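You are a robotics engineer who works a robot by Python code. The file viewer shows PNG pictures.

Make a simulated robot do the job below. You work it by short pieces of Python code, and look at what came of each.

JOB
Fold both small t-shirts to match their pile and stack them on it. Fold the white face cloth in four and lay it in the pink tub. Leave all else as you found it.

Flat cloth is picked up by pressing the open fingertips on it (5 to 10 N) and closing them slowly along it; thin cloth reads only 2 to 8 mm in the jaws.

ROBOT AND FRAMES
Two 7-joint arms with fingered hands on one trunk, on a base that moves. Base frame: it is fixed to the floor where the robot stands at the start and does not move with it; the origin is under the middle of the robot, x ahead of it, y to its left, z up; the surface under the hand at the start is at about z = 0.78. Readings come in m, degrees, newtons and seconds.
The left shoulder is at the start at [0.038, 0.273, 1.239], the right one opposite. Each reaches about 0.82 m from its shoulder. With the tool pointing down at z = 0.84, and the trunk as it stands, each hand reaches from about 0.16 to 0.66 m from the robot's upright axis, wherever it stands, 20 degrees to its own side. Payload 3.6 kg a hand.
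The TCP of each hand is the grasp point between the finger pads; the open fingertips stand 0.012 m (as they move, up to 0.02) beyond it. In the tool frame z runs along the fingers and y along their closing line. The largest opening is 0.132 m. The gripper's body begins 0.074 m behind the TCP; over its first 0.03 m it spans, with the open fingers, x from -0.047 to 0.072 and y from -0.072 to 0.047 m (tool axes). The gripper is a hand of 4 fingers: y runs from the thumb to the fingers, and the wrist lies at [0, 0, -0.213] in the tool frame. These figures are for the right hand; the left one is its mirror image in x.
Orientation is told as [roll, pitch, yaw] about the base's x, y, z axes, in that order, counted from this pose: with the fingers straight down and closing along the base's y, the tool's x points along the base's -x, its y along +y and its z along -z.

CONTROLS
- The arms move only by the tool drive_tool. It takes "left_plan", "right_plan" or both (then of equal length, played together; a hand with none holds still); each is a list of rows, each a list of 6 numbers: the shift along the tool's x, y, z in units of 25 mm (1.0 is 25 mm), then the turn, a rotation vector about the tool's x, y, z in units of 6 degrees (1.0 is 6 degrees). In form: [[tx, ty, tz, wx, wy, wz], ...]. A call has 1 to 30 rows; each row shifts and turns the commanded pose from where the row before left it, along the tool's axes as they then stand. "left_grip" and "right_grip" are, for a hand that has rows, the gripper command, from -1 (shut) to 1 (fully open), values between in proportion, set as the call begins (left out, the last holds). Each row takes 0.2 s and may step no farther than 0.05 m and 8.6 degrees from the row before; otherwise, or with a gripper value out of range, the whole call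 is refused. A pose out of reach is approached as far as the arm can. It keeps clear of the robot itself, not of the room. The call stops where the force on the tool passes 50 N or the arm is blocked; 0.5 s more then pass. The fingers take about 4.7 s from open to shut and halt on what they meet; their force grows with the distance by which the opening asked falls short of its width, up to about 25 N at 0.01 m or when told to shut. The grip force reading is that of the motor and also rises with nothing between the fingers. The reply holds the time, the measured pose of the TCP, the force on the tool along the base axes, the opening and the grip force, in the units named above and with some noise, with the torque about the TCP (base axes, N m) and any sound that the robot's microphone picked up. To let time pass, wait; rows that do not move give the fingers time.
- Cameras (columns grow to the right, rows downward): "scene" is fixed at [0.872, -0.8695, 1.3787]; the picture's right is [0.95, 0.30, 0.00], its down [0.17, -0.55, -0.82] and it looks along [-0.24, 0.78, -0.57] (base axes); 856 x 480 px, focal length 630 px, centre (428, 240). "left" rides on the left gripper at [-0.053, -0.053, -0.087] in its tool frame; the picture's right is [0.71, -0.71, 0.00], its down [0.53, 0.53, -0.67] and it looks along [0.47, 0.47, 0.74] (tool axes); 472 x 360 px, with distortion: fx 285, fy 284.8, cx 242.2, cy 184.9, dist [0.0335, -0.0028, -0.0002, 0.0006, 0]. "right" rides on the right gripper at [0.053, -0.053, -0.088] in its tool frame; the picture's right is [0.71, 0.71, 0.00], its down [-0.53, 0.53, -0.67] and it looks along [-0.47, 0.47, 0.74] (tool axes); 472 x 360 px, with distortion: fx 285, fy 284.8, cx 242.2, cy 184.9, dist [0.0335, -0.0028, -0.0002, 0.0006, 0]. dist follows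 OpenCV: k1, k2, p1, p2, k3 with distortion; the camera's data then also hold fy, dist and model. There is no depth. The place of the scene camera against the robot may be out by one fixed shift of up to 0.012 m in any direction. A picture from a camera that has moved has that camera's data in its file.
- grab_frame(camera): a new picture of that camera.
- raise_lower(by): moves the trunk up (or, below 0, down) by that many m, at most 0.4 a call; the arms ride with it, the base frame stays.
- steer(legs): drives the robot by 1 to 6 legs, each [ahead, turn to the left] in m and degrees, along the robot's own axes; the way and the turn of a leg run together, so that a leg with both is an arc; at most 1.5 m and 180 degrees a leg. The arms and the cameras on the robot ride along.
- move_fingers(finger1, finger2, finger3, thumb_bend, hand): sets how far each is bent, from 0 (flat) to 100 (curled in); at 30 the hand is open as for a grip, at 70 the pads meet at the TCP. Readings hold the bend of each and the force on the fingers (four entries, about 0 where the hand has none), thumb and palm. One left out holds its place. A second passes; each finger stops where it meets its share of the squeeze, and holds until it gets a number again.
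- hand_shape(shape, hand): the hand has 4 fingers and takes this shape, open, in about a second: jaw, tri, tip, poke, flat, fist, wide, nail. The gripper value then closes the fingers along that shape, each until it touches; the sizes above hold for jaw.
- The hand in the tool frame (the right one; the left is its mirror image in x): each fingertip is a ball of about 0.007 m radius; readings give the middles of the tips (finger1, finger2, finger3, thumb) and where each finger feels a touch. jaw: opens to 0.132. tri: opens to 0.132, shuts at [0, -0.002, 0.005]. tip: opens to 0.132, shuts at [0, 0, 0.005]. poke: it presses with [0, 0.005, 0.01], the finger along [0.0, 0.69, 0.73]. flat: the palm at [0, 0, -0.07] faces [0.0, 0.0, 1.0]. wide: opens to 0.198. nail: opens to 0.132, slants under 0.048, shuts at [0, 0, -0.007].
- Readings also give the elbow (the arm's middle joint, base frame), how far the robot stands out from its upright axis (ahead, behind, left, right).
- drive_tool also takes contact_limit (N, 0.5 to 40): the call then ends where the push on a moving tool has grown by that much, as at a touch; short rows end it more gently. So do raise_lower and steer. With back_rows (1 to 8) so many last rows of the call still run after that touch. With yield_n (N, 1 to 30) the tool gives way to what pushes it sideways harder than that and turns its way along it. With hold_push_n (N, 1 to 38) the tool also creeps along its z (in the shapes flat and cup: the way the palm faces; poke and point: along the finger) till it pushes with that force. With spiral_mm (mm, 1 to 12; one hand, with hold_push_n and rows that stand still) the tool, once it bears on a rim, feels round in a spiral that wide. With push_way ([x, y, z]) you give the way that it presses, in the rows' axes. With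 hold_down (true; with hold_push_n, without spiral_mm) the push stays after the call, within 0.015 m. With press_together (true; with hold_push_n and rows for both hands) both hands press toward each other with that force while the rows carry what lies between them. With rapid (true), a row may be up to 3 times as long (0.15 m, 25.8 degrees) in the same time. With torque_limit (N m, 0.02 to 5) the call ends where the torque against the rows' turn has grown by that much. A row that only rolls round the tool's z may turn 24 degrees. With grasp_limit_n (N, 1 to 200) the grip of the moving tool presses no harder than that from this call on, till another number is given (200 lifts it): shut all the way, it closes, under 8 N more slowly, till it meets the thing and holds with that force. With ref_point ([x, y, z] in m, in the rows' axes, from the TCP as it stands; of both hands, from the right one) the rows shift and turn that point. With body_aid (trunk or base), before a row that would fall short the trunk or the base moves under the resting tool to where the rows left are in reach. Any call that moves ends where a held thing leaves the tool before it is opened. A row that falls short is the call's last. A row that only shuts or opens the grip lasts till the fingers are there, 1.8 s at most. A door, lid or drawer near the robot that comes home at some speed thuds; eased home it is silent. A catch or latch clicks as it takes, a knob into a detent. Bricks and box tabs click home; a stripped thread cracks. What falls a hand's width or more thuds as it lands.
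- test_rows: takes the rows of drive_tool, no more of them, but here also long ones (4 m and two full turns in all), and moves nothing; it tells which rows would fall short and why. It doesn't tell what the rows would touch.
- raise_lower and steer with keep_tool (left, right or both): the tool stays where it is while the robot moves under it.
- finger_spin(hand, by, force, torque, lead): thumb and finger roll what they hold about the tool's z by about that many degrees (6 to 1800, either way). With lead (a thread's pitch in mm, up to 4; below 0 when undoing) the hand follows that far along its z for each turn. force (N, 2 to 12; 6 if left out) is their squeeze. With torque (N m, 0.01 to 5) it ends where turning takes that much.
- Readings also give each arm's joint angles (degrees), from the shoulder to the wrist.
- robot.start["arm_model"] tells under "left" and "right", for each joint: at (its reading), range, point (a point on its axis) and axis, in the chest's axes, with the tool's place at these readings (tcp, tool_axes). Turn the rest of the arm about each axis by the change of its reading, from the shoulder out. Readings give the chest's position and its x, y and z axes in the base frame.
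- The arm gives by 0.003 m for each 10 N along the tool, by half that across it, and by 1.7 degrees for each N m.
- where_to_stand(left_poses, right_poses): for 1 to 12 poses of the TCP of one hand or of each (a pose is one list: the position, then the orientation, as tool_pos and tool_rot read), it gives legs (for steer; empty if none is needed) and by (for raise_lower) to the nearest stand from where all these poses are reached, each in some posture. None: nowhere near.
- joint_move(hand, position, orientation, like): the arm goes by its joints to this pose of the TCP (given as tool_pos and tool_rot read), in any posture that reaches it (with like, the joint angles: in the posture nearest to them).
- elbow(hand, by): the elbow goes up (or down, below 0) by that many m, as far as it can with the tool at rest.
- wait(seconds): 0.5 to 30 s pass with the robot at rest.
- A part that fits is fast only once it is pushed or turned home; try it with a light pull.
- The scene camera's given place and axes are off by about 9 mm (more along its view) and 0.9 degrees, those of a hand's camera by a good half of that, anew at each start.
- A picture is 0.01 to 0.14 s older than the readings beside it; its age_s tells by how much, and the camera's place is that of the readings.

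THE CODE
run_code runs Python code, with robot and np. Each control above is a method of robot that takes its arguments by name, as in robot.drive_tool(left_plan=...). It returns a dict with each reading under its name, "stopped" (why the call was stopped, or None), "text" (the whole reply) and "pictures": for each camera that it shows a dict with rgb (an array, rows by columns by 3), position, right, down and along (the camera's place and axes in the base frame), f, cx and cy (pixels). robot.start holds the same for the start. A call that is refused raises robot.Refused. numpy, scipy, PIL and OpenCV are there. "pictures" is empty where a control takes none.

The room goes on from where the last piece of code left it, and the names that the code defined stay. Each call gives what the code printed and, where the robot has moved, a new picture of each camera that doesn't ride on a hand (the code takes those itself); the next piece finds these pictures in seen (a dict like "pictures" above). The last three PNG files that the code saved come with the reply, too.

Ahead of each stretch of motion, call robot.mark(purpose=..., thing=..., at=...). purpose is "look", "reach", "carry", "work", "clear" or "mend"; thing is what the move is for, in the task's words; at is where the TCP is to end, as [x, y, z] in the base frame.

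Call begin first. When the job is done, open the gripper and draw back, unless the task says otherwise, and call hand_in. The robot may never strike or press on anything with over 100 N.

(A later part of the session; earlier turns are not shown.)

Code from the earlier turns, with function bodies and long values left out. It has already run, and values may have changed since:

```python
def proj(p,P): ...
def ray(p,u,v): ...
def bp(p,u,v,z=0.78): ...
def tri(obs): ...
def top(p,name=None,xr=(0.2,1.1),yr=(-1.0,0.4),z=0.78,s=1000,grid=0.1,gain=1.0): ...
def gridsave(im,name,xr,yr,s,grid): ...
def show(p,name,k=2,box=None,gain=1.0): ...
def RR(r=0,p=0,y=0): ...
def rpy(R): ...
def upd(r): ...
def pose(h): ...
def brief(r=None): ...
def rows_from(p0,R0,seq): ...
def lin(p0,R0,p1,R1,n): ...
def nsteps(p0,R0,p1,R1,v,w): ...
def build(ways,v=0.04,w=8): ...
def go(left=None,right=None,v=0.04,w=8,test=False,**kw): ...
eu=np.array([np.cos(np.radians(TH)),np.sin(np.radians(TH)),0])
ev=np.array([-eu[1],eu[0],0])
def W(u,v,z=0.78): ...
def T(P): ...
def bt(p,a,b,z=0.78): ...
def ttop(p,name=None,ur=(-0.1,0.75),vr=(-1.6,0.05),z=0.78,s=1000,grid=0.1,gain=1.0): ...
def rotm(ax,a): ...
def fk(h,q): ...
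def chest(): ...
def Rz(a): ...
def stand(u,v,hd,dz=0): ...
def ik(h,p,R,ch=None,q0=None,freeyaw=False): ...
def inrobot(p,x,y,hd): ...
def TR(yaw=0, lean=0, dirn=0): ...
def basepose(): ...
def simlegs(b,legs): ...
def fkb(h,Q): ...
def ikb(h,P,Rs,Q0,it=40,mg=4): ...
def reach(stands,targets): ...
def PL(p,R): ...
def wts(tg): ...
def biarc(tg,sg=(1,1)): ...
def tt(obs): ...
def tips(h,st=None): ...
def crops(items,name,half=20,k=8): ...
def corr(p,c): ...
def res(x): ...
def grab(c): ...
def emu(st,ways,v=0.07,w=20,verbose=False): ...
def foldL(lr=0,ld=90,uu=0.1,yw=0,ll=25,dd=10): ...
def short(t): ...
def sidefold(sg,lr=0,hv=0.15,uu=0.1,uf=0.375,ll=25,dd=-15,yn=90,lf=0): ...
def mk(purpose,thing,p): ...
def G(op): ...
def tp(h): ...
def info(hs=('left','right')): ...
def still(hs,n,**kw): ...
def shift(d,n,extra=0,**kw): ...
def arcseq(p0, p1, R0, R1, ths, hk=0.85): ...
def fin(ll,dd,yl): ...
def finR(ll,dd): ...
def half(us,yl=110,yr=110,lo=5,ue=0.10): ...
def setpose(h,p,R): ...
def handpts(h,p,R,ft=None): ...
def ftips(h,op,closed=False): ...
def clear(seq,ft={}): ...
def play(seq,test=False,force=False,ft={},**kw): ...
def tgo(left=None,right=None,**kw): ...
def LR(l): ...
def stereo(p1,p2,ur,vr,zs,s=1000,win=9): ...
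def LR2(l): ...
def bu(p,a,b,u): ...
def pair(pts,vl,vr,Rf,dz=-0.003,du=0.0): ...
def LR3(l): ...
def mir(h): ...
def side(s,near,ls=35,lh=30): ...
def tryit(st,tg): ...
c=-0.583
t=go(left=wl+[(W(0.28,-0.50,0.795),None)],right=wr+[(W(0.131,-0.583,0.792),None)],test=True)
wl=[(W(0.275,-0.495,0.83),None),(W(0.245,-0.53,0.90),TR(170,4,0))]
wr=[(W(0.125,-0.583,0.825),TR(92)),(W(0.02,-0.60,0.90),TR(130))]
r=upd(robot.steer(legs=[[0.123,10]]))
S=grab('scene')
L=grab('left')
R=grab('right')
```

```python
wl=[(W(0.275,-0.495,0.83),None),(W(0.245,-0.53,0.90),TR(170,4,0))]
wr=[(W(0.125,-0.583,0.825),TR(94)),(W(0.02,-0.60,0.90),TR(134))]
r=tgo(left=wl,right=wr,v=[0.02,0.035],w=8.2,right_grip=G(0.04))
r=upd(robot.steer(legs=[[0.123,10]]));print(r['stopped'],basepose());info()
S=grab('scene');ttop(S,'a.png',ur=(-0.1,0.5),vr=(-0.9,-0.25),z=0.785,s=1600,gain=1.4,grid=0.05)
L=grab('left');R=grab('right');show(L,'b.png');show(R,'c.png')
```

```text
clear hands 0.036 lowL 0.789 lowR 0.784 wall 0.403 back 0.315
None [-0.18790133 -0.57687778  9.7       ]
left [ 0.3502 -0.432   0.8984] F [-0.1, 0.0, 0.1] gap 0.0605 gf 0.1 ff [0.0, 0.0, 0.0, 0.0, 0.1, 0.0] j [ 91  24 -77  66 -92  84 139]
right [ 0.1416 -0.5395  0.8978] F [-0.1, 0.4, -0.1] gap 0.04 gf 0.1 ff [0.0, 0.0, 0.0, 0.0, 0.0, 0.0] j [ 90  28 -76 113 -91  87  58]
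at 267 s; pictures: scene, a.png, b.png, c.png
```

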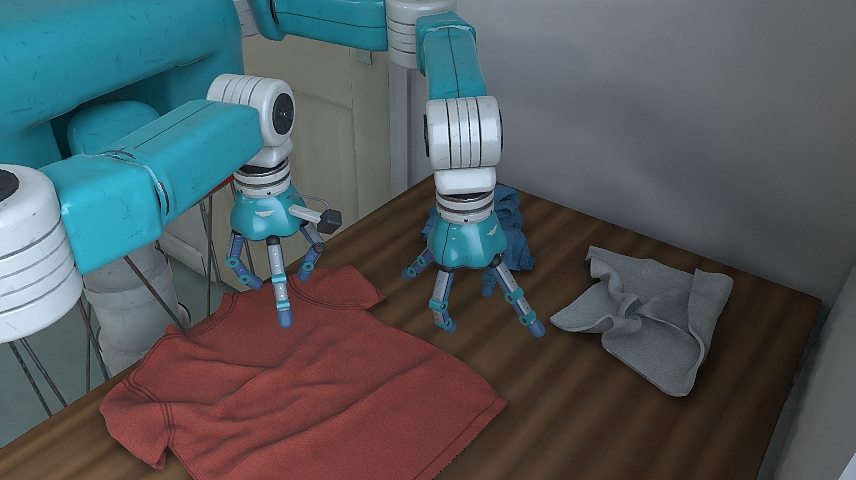

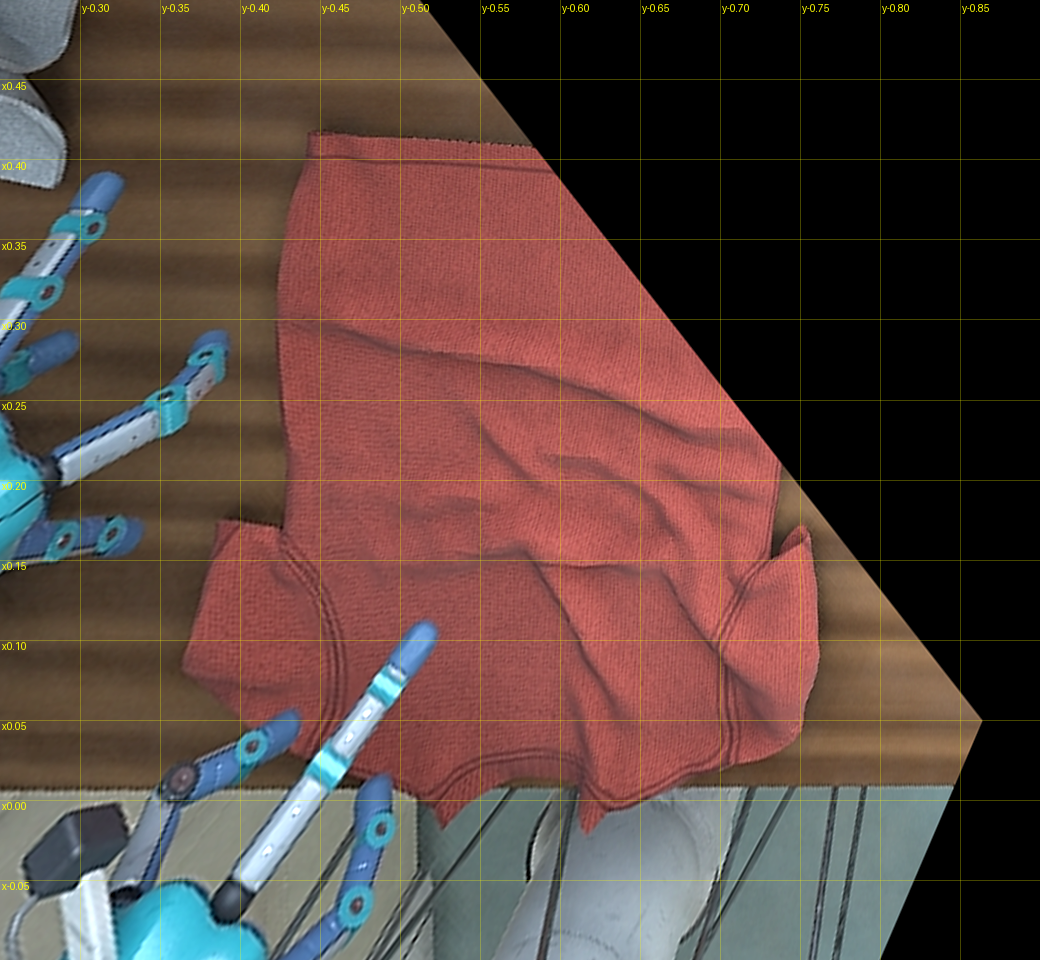

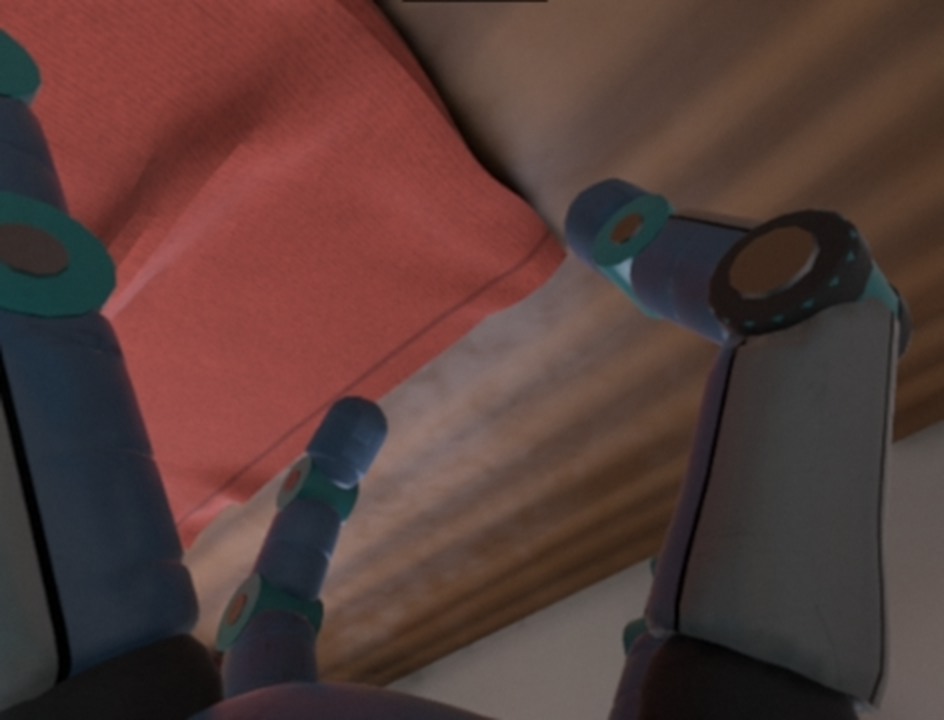

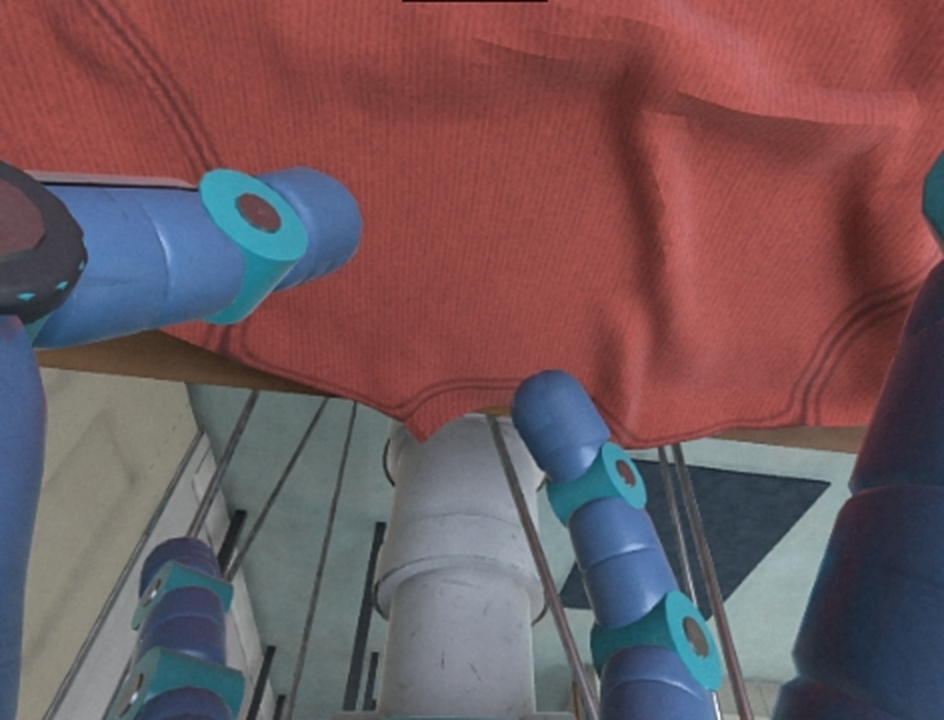

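```python
wl=[(W(0.378,-0.45,0.85),TR(176,4,-4))]
wr=[(W(0.115,-0.41,0.86),TR(180,0,0))]
t=go(left=wl+[(W(0.378,-0.455,0.795),None)],right=wr+[(W(0.115,-0.405,0.792),None)],test=True)
if 'every row' in t['text']:
    r=go(left=wl,right=wr,v=0.03,left_grip=G(0.028),right_grip=G(0.034));info()
L=grab('left');R=grab('right');show(R,'c.png')
ttop(L,'a.png',ur=(0.1,0.5),vr=(-0.8,-0.35),z=0.783,s=2400,gain=1.3,grid=0.05)
ttop(R,'b.png',ur=(-0.05,0.25),vr=(-0.6,-0.3),z=0.79,s=3200,gain=1.3,grid=0.05)
```

```text
clear hands 0.054 lowL 0.783 lowR 0.779 wall 0.323 back 0.216
every row is in reach
left fingertips at the last pose, as now bent (base frame): [[0.69, -0.313, 0.795], [0.759, -0.385, 0.79], [0.855, -0.388, 0.806], [0.789, -0.318, 0.79]]
right fingertips at the last pose, as now bent (base frame): [[0.633, -0.246, 0.801], [0.535, -0.238, 0.786], [0.46, -0.181, 0.796], [0.554, -0.187, 0.788]]
left [ 0.3779 -0.4493  0.8498] F [-0.1, 0.0, 0.3] gap 0.0269 gf 0.1 ff [0.0, 0.0, 0.0, 0.0, 0.1, 0.0] j [ 88  15 -78  49 -93  80 127]
right [ 0.1151 -0.41    0.86  ] F [0.0, 0.2, -0.3] gap 0.0339 gf 0.0 ff [0.0, 0.1, 0.0, 0.0, 0.1, 0.1] j [ 93   3 -79  85 -93  84  19]
at 268 s; pictures: scene, c.png, a.png, b.png
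```

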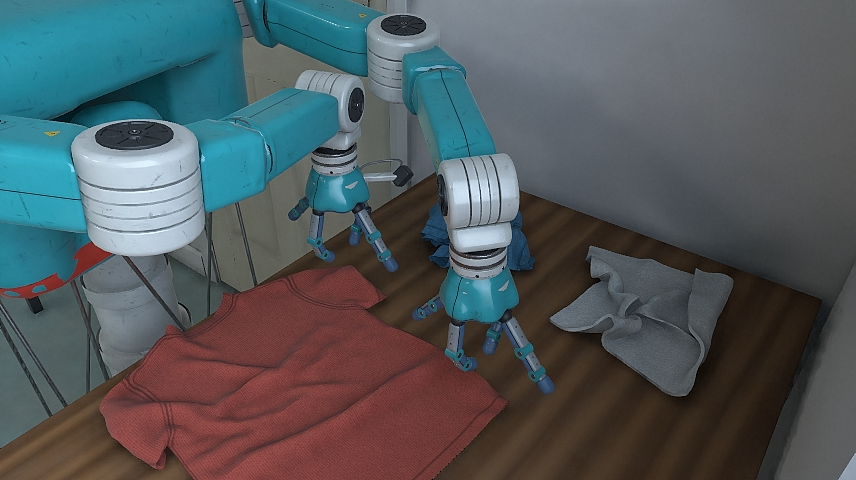

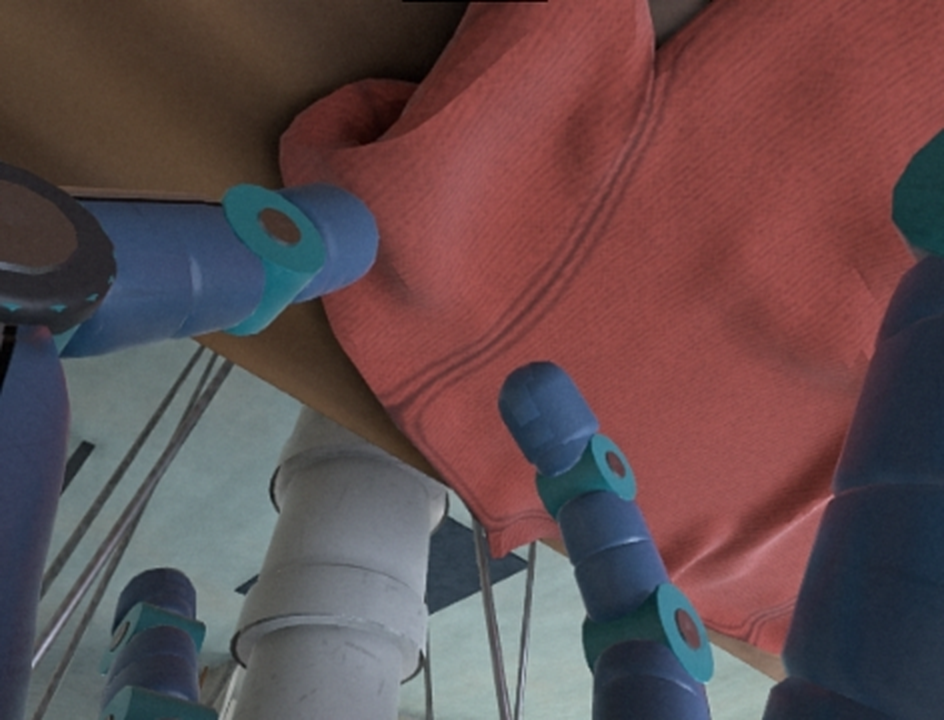

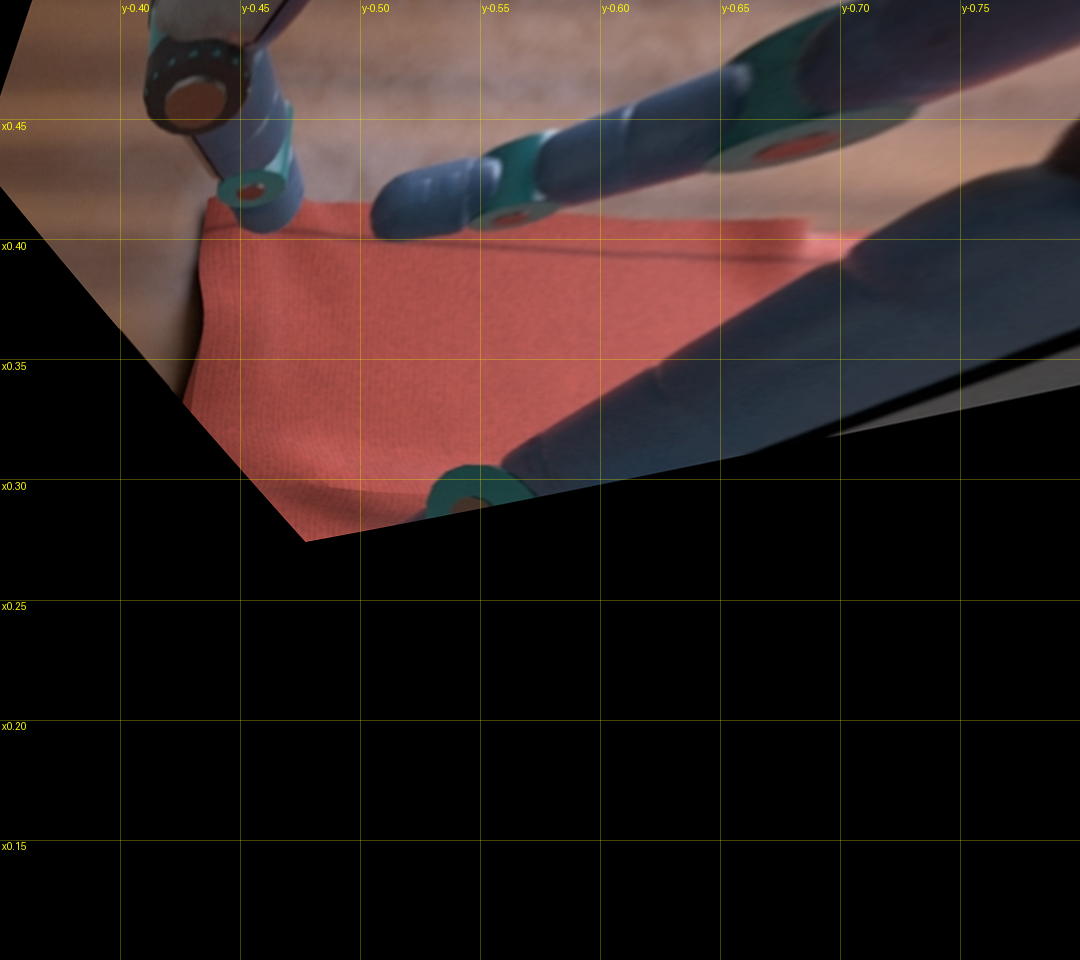

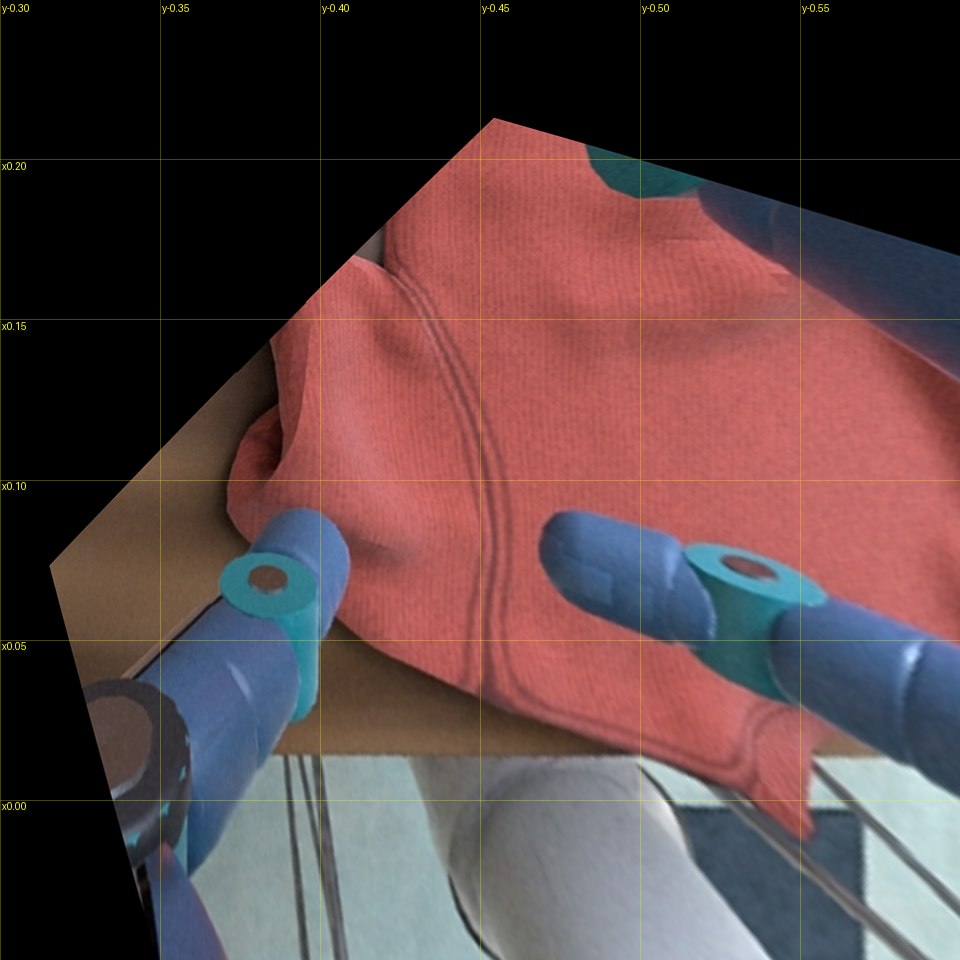

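```python
r=tgo(left=[(W(0.385,-0.460,0.801),TR(177,4,-4))],right=[(W(0.098,-0.405,0.803),TR(176))],v=0.018)
r=still(['left','right'],7,hold_push_n=6);info()
L=grab('left');R=grab('right');show(L,'a.png',k=1.5)
r=shift({'left':-0.012*ev,'right':-0.010*ev},5,extra=3,hold_push_n=6,left_grip=-1,right_grip=-1);info()
mk('work','red t-shirt',W(0.38,-0.555,0.81))
r=tgo(left=[(W(0.385,-0.478,0.822),TR(177,10,65))],right=[(W(0.098,-0.425,0.835),TR(176,8,90))],v=0.014,w=5);info()
L=grab('left');R=grab('right');show(L,'b.png');show(R,'c.png')
```

```text
clear hands 0.070 lowL 0.788 lowR 0.791 wall 0.327 back 0.206
left [ 0.3855 -0.4611  0.7948] F [-1.1, 0.3, 5.1] gap 0.0282 gf 0.0 ff [0.1, 0.0, 0.1, 0.1, 0.0, 0.0] j [ 85   6 -79  35 -94  75 122]
right [ 0.0979 -0.4053  0.7913] F [-0.7, -0.3, 7.0] gap 0.0349 gf 0.1 ff [0.0, 0.0, 0.0, 0.0, 0.0, 0.1] j [ 88  -1 -86  82 -99  78  25]
left [ 0.3852 -0.4723  0.7954] F [-0.6, 1.2, 4.9] gap 0.0 gf 24.8 ff [0.1, 0.1, 0.0, 0.0, 0.1, 0.1] j [ 85   4 -79  32 -94  75 122]
right [ 0.0978 -0.4145  0.7921] F [0.1, 1.1, 4.1] gap 0.0006 gf 25.0 ff [0.0, 0.0, 0.1, 0.0, 0.0, 0.0] j [ 87   0 -86  85 -99  78  26]
clear hands 0.107 lowL 0.785 lowR 0.783 wall 0.340 back 0.210
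Traceback (most recent call last):
  File "code92", line 6, in <module>
    r=tgo(left=[(W(0.385,-0.478,0.822),TR(177,10,65))],right=[(W(0.098,-0.425,0.835),TR(176,8,90))],v=0.014,w=5);info()
  File "code53", line 44, in tgo
    if 'every row' not in t['text']: raise Exception(t['text'])
                                     ^^^^^^^^^^^^^^^^^^^^^^^^^^
Exception: left hand would fall short: row 4 (row 4: the arm would meet the robot's body; short by 0.003 m and 1.0 degrees; the last pose is in reach with the trunk moved by -0.05 m; with body_aid the robot looks for a place from which the rows are in reach)
left fingertips at the last pose, as now bent (base frame): [[0.695, -0.342, 0.814], [0.77, -0.381, 0.813], [0.848, -0.41, 0.825], [0.775, -0.37, 0.814]]
right fingertips at the last pose, as now bent (base frame): [[0.597, -0.26, 0.831], [0.518, -0.232, 0.827], [0.442, -0.19, 0.836], [0.524, -0.22, 0.828]]
at 274 s; pictures: scene, a.png
```

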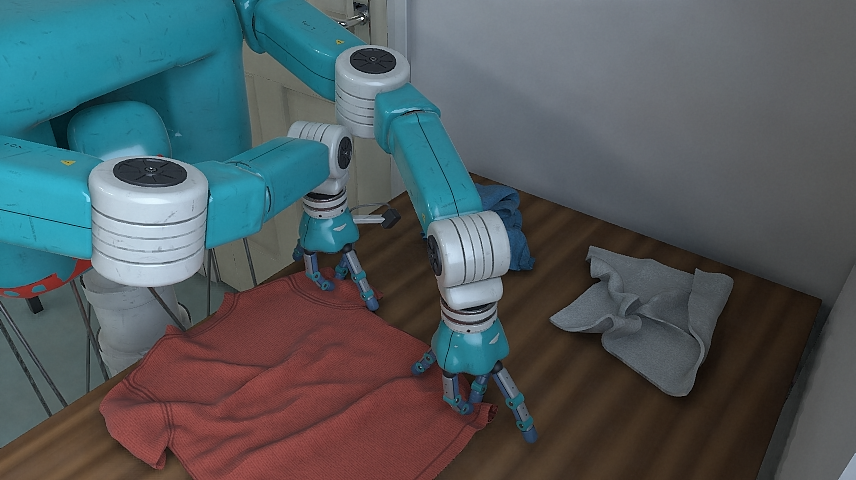

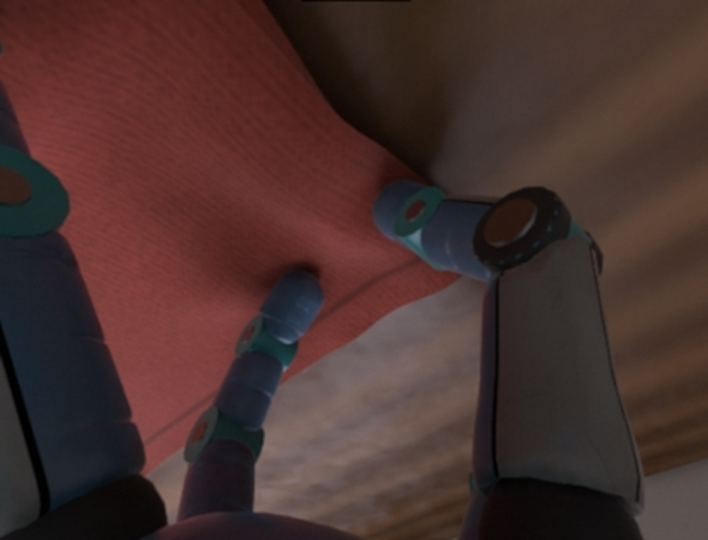

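```python
r=tgo(left=[(W(0.384,-0.474,0.822),TR(177,6,30))],right=[(W(0.098,-0.425,0.835),TR(176,6,90))],v=0.014,w=5);info()
L=grab('left');R=grab('right');show(L,'b.png');show(R,'c.png')
for st in [(-0.188,-0.57,0),(-0.188,-0.565,-6),(-0.188,-0.56,-12)]:
    for nm,g in [('now',[('left',)+pose('left'),('right',)+pose('right')]),
                 ('apex',[('left',W(0.383,-0.50,0.835),TR(177,18,75)),('right',W(0.098,-0.485,0.865),TR(176,20,90))]),
                 ('land',[('left',W(0.38,-0.555,0.81),TR(177,38,82)),('right',W(0.098,-0.578,0.815),TR(176,40,90))])]:
        print(st,nm,short(emu(st+(-0.096,),{h:[(p,R_)] for h,p,R_ in g})))
```

```text
clear hands 0.105 lowL 0.785 lowR 0.783 wall 0.340 back 0.210
left [ 0.3845 -0.4752  0.8198] F [0.0, 0.4, -0.1] gap 0.0 gf 24.9 ff [0.0, 0.0, 0.0, 0.0, 0.0, 0.1] j [ 88   5 -81  36 -95  78 126]
right [ 0.0979 -0.4256  0.8336] F [0.2, 0.4, -0.2] gap 0.0003 gf 25.5 ff [0.1, 0.1, 0.0, 0.0, 0.1, 0.1] j [  89    8  -82   96 -100   77   30]
(-0.188, -0.57, 0) now (2 rows) every row is in reach
(-0.188, -0.57, 0) apex (1 rows) every row is in reach
(-0.188, -0.57, 0) land (2 rows) left : row 1, 2 (row 1: BODY; short by 0.005 m and 9.0 degrees 
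(-0.188, -0.565, -6) now (3 rows) right : row 3 (row 3: BODY; short by 0.013 m and 3.0 degrees 
(-0.188, -0.565, -6) apex (2 rows) every row is in reach
(-0.188, -0.565, -6) land (2 rows) left : row 1, 2 (row 1: BODY; short by 0.006 m and 4.0 degrees 
(-0.188, -0.56, -12) now (3 rows) right : row 2, 3 (row 2: BODY; short by 0.006 m and 1.0 degrees 
(-0.188, -0.56, -12) apex (3 rows) every row is in reach
(-0.188, -0.56, -12) land (3 rows) left : row 3 (row 3: BODY; short by 0.008 m and 3.0 degrees
at 278 s; pictures: scene, b.png, c.png
```

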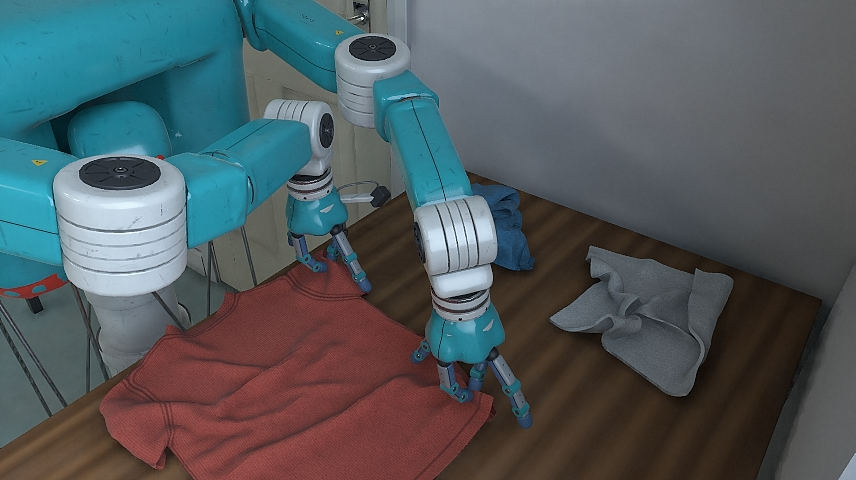

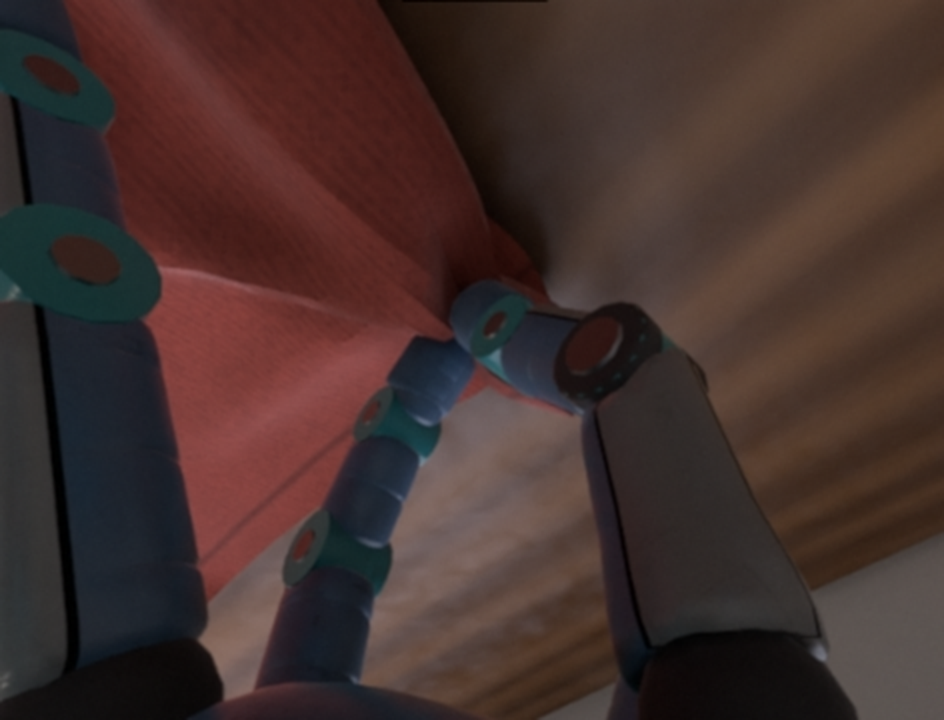

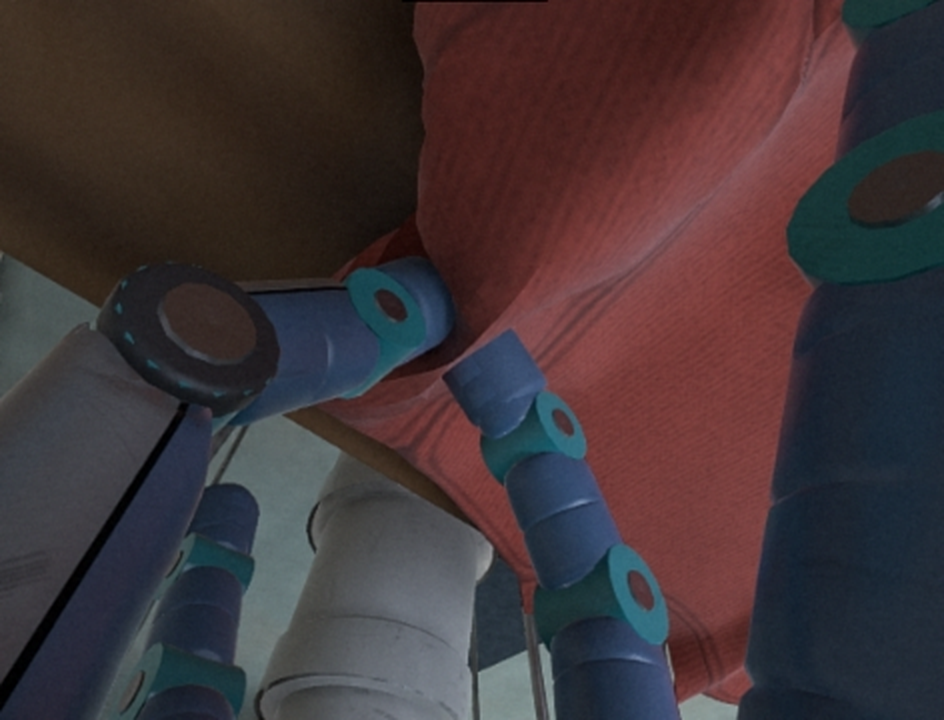

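```python
ap=dict(left=[(W(0.383,-0.497,0.835),TR(177,11,25))],right=[(W(0.098,-0.455,0.856),TR(176,14,90)),(W(0.098,-0.49,0.866),TR(176,22,90))])
ap['left']=[(W(0.384,-0.484,0.83),TR(177,8,28))]+ap['left']
land=dict(left=[(W(0.382,-0.53,0.83),TR(177,28,70)),(W(0.381,-0.553,0.812),TR(177,38,78))],right=[(W(0.098,-0.54,0.855),TR(176,32,90)),(W(0.098,-0.575,0.82),TR(176,40,90))])
for st in [(-0.19,-0.558,-15),(-0.19,-0.556,-18)]:
    print(st,short(emu(st+(-0.096,),{h:ap[h][-1:]+land[h] for h in ap},v=0.04,w=8)))
t=go(**ap,test=True)
```

```text
(-0.19, -0.558, -15) (11 rows) every row is in reach
(-0.19, -0.556, -18) (11 rows) every row is in reach
clear hands 0.109 lowL 0.806 lowR 0.824 wall 0.366 back 0.224
every row is in reach
left fingertips at the last pose, as now bent (base frame): [[0.689, -0.359, 0.82], [0.762, -0.397, 0.829], [0.832, -0.422, 0.843], [0.767, -0.386, 0.829]]
right fingertips at the last pose, as now bent (base frame): [[0.573, -0.319, 0.862], [0.497, -0.291, 0.858], [0.43, -0.254, 0.863], [0.502, -0.279, 0.862]]
at 278 s; pictures: scene
```

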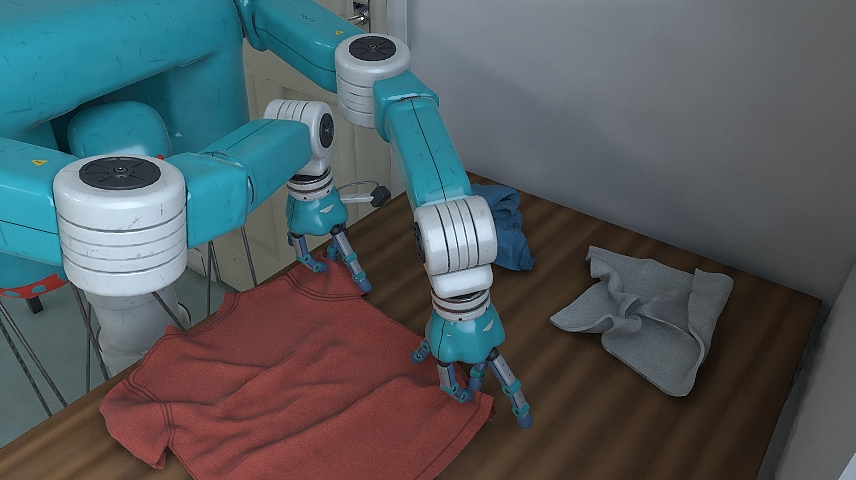

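```python
r=tgo(**ap,v=0.018,w=5)
r=upd(robot.steer(legs=[[0,-24]],keep_tool='both'));print(r['stopped'],basepose());info()
r=tgo(**land,v=0.018,w=5);info()
S=grab('scene');show(S,'a.png',k=3,box=(70,160,560,480),gain=1.4)
L=grab('left');R=grab('right');show(L,'b.png');show(R,'c.png')
```

```text
clear hands 0.109 lowL 0.805 lowR 0.823 wall 0.364 back 0.223
None [ -0.18634118  -0.55410574 -14.4       ]
left [ 0.378  -0.495   0.8347] F [-0.1, -0.1, 0.1] gap 0.0 gf 25.4 ff [0.0, 0.0, 0.0, 0.0, 0.0, 0.0] j [  82   45  -84   89 -102   79  164]
right [ 0.0939 -0.4886  0.8657] F [1.8, 0.5, 0.4] gap 0.0006 gf 24.9 ff [0.1, 0.1, 0.1, 0.0, 0.0, 0.0] j [  86   11  -79  107 -102   65   13]
clear hands 0.108 lowL 0.796 lowR 0.804 wall 0.423 back 0.226
left [ 0.381 -0.553  0.812] F [-0.3, -0.1, -0.2] gap 0.0 gf 24.9 ff [0.1, 0.0, 0.1, 0.1, 0.1, 0.1] j [  87    5  -95   37 -102  100  150]
right [ 0.0971 -0.5755  0.8198] F [2.8, 0.6, 0.7] gap 0.0006 gf 25.6 ff [0.1, 0.0, 0.0, 0.0, 0.0, 0.1] j [  67   34  -81  119 -109   46   -3]
at 289 s; pictures: scene, a.png, b.png, c.png
```

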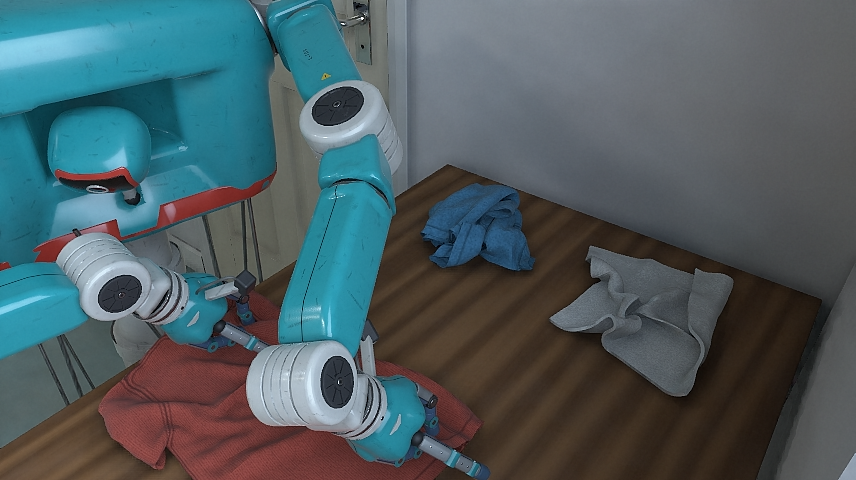

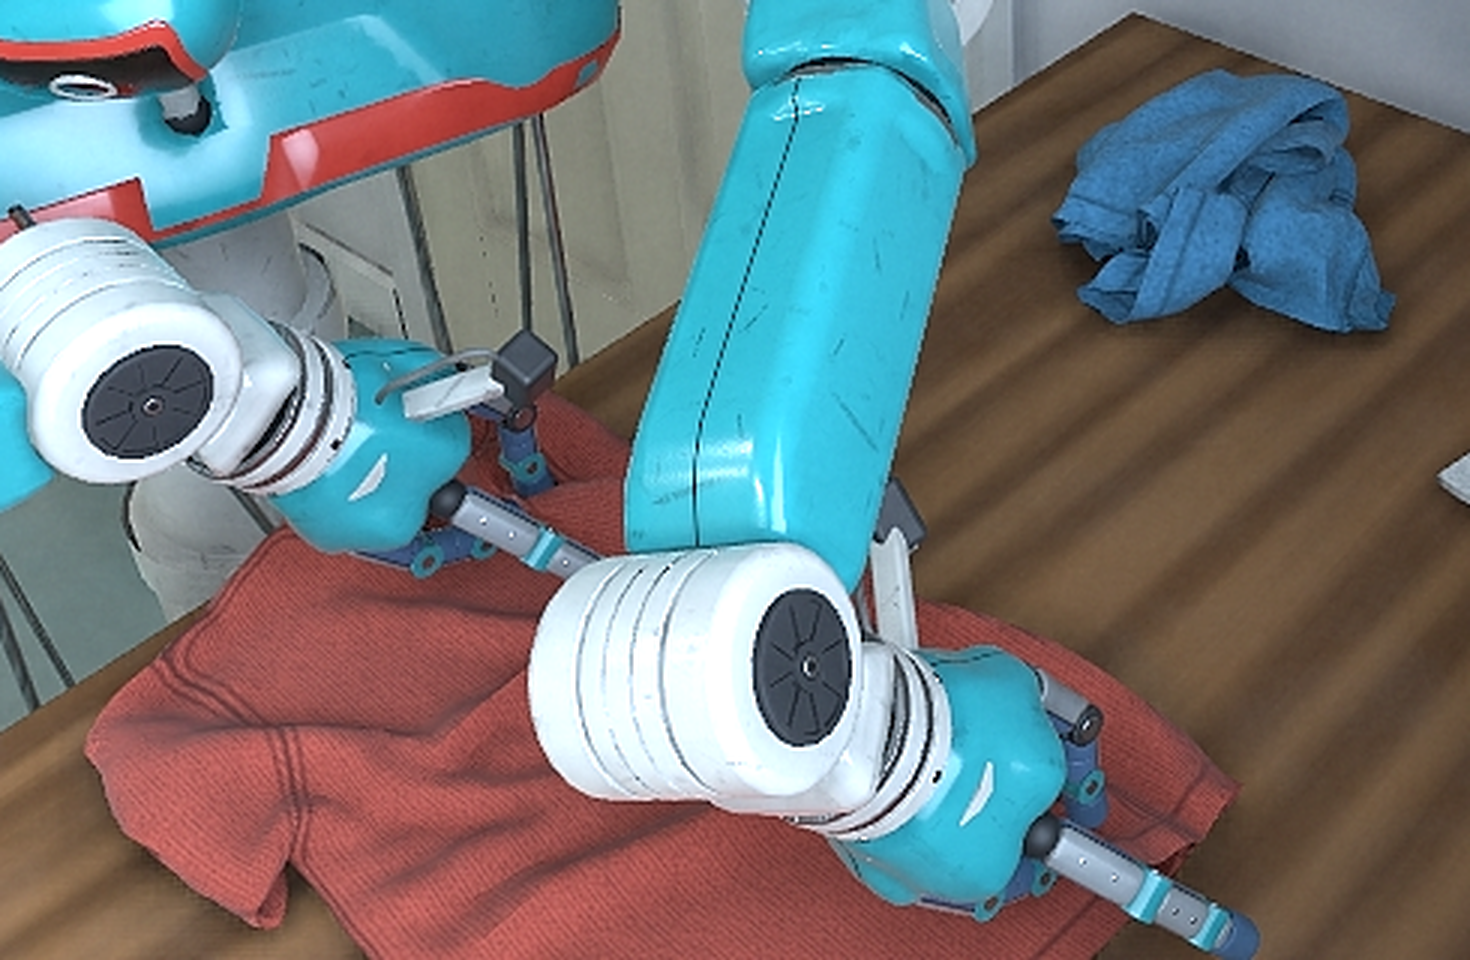

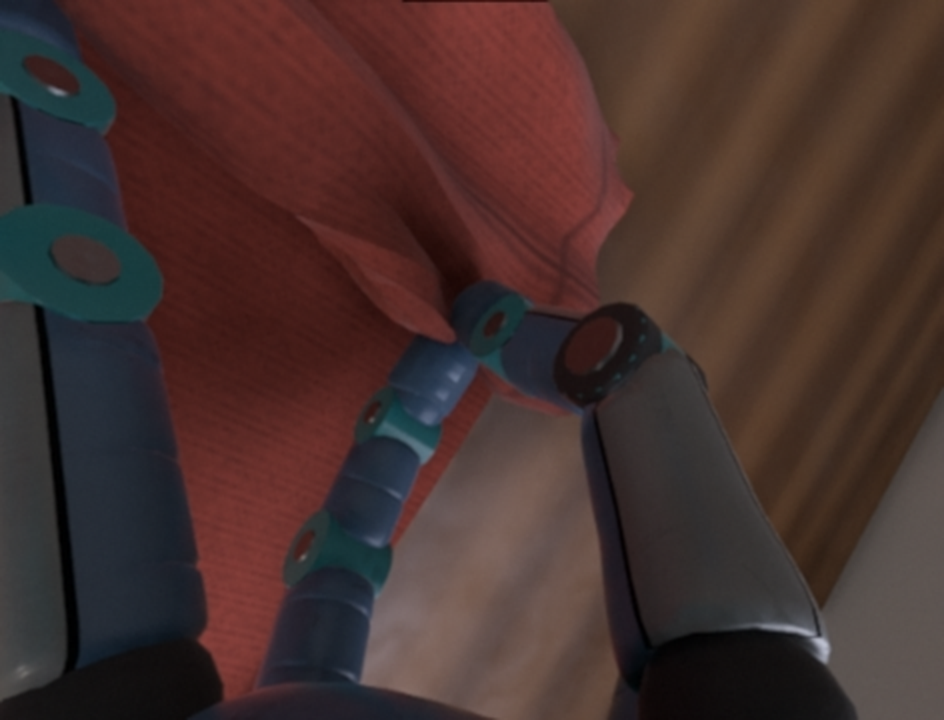

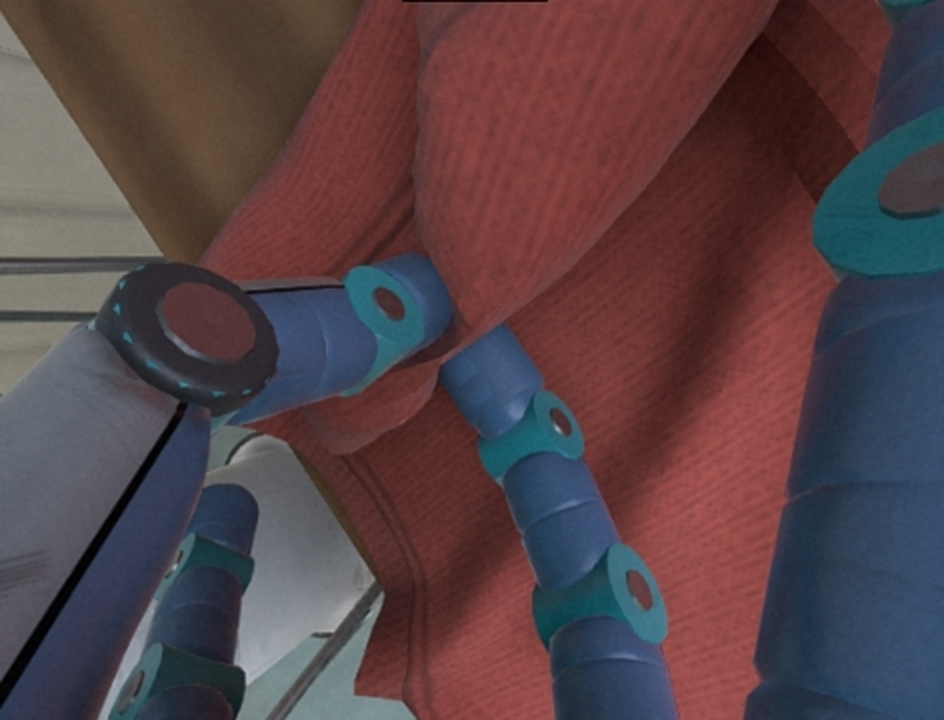

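```python
ttop(S,'a.png',ur=(-0.05,0.5),vr=(-0.8,-0.35),z=0.79,s=2000,gain=1.4,grid=0.05)
ttop(L,'b.png',ur=(0.25,0.5),vr=(-0.65,-0.42),z=0.79,s=4000,gain=1.6,grid=0.05)
ttop(R,'c.png',ur=(-0.05,0.2),vr=(-0.68,-0.42),z=0.79,s=4000,gain=1.4,grid=0.05)
```

```text
at 289 s; pictures: a.png, b.png, c.png
```

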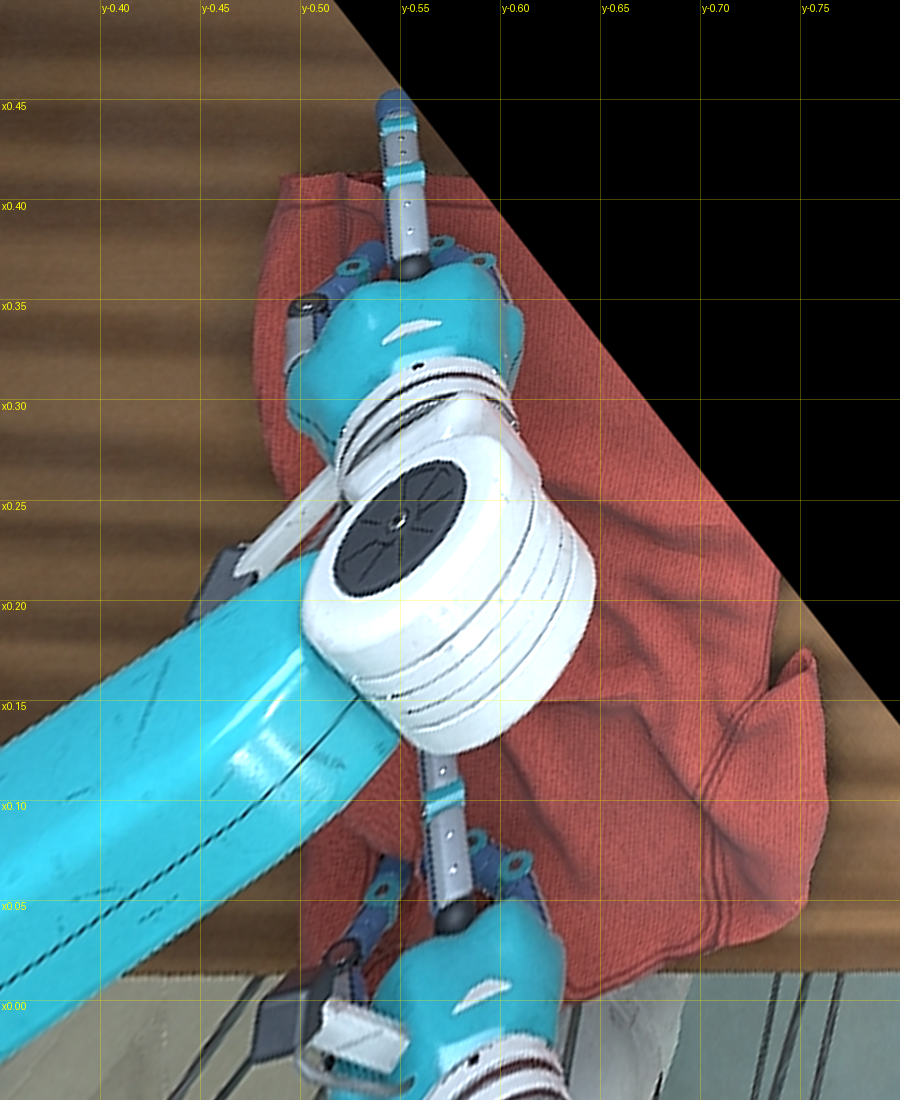

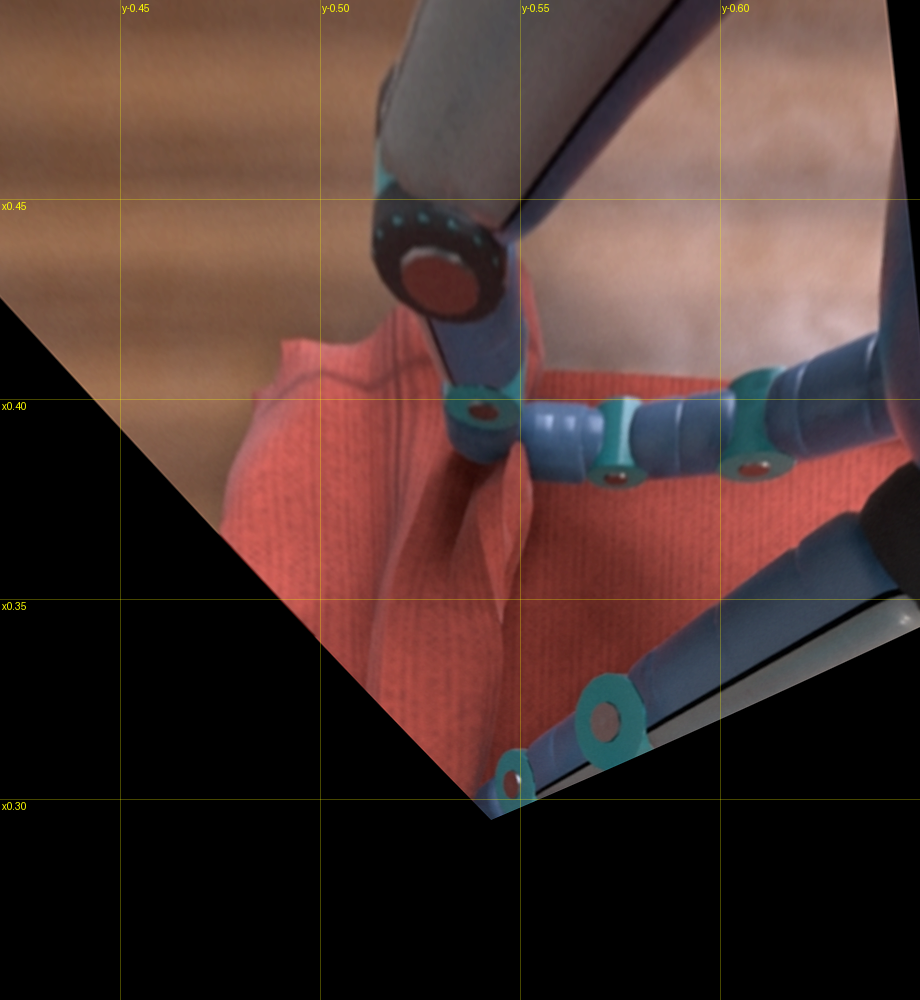

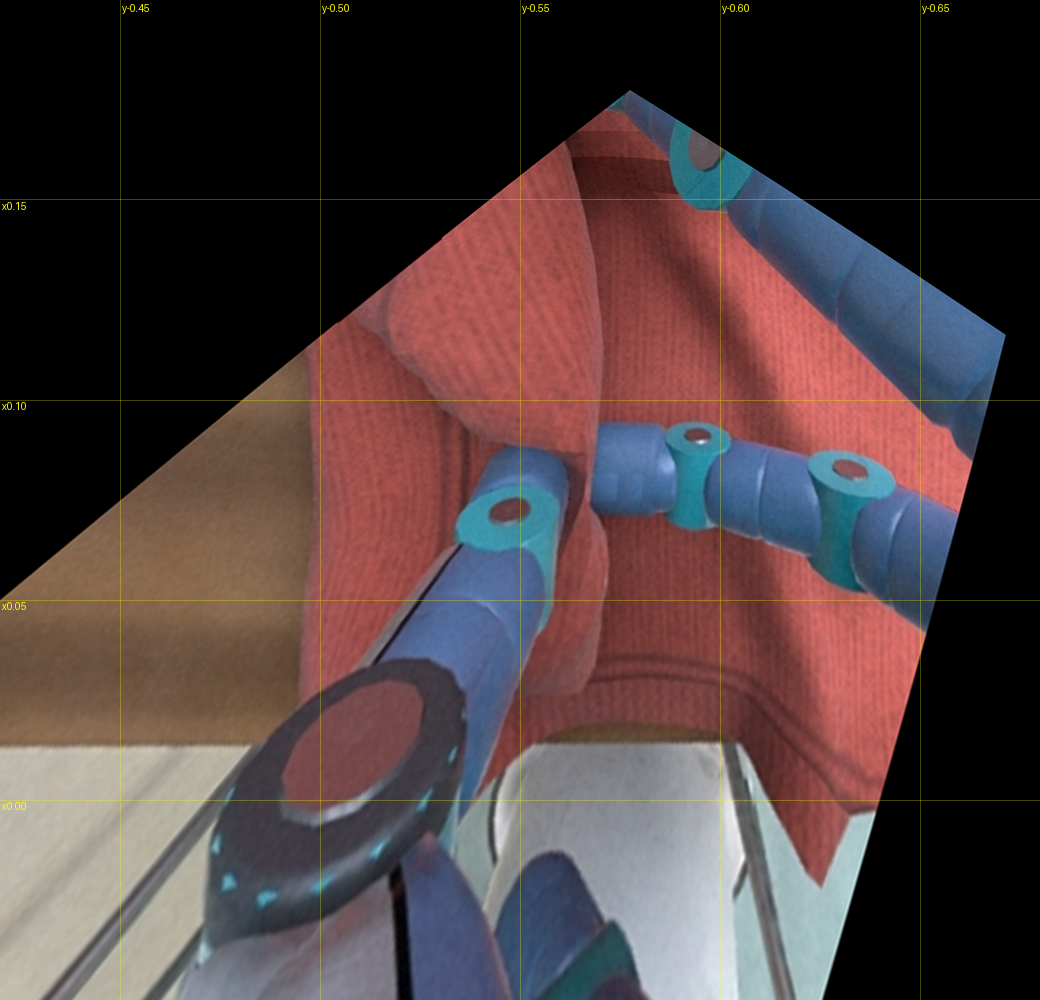

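```python
for RL in [TR(177,38,78),TR(177,36,68),TR(177,30,62),TR(177,24,55)]:
    t=go(left=[(W(0.379,-0.592,0.814),RL)],test=True)
    if 'every row' in t['text']:
        r=go(left=[(W(0.379,-0.592,0.814),RL)],v=0.012,w=4);info();break
S=grab('scene');ttop(S,'a.png',ur=(-0.05,0.5),vr=(-0.8,-0.35),z=0.79,s=2000,gain=1.4,grid=0.05)
L=grab('left');ttop(L,'b.png',ur=(0.25,0.5),vr=(-0.68,-0.45),z=0.79,s=4000,gain=1.6,grid=0.05)
```

```text
clear hands 0.102 lowL 0.797 lowR 0.804 wall 0.539 back 0.228
left hand would fall short: row 1 (row 1: the arm is stretched; short by 0.018 m and 0.0 degrees; the last pose is in reach with the trunk moved by -0.05 m; with body_aid the robot looks for a place from which the rows are in reach)
left fingertips at the last pose, as now bent (base frame): [[0.653, -0.444, 0.805], [0.727, -0.481, 0.807], [0.796, -0.51, 0.818], [0.731, -0.472, 0.813]]
clear hands 0.093 lowL 0.790 lowR 0.804 wall 0.538 back 0.228
every row is in reach
left fingertips at the last pose, as now bent (base frame): [[0.655, -0.443, 0.797], [0.728, -0.482, 0.807], [0.794, -0.511, 0.825], [0.731, -0.473, 0.812]]
left [ 0.3791 -0.592   0.8146] F [-0.2, 0.1, -0.4] gap 0.0 gf 25.3 ff [0.0, 0.0, 0.1, 0.0, 0.0, 0.0] j [  89    2  -95   36 -104   97  154]
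right [ 0.0979 -0.5753  0.8197] F [2.7, 0.7, 0.5] gap 0.0006 gf 24.9 ff [0.0, 0.1, 0.0, 0.0, 0.0, 0.0] j [  68   33  -81  119 -109   46   -3]
at 294 s; pictures: scene, a.png, b.png
```

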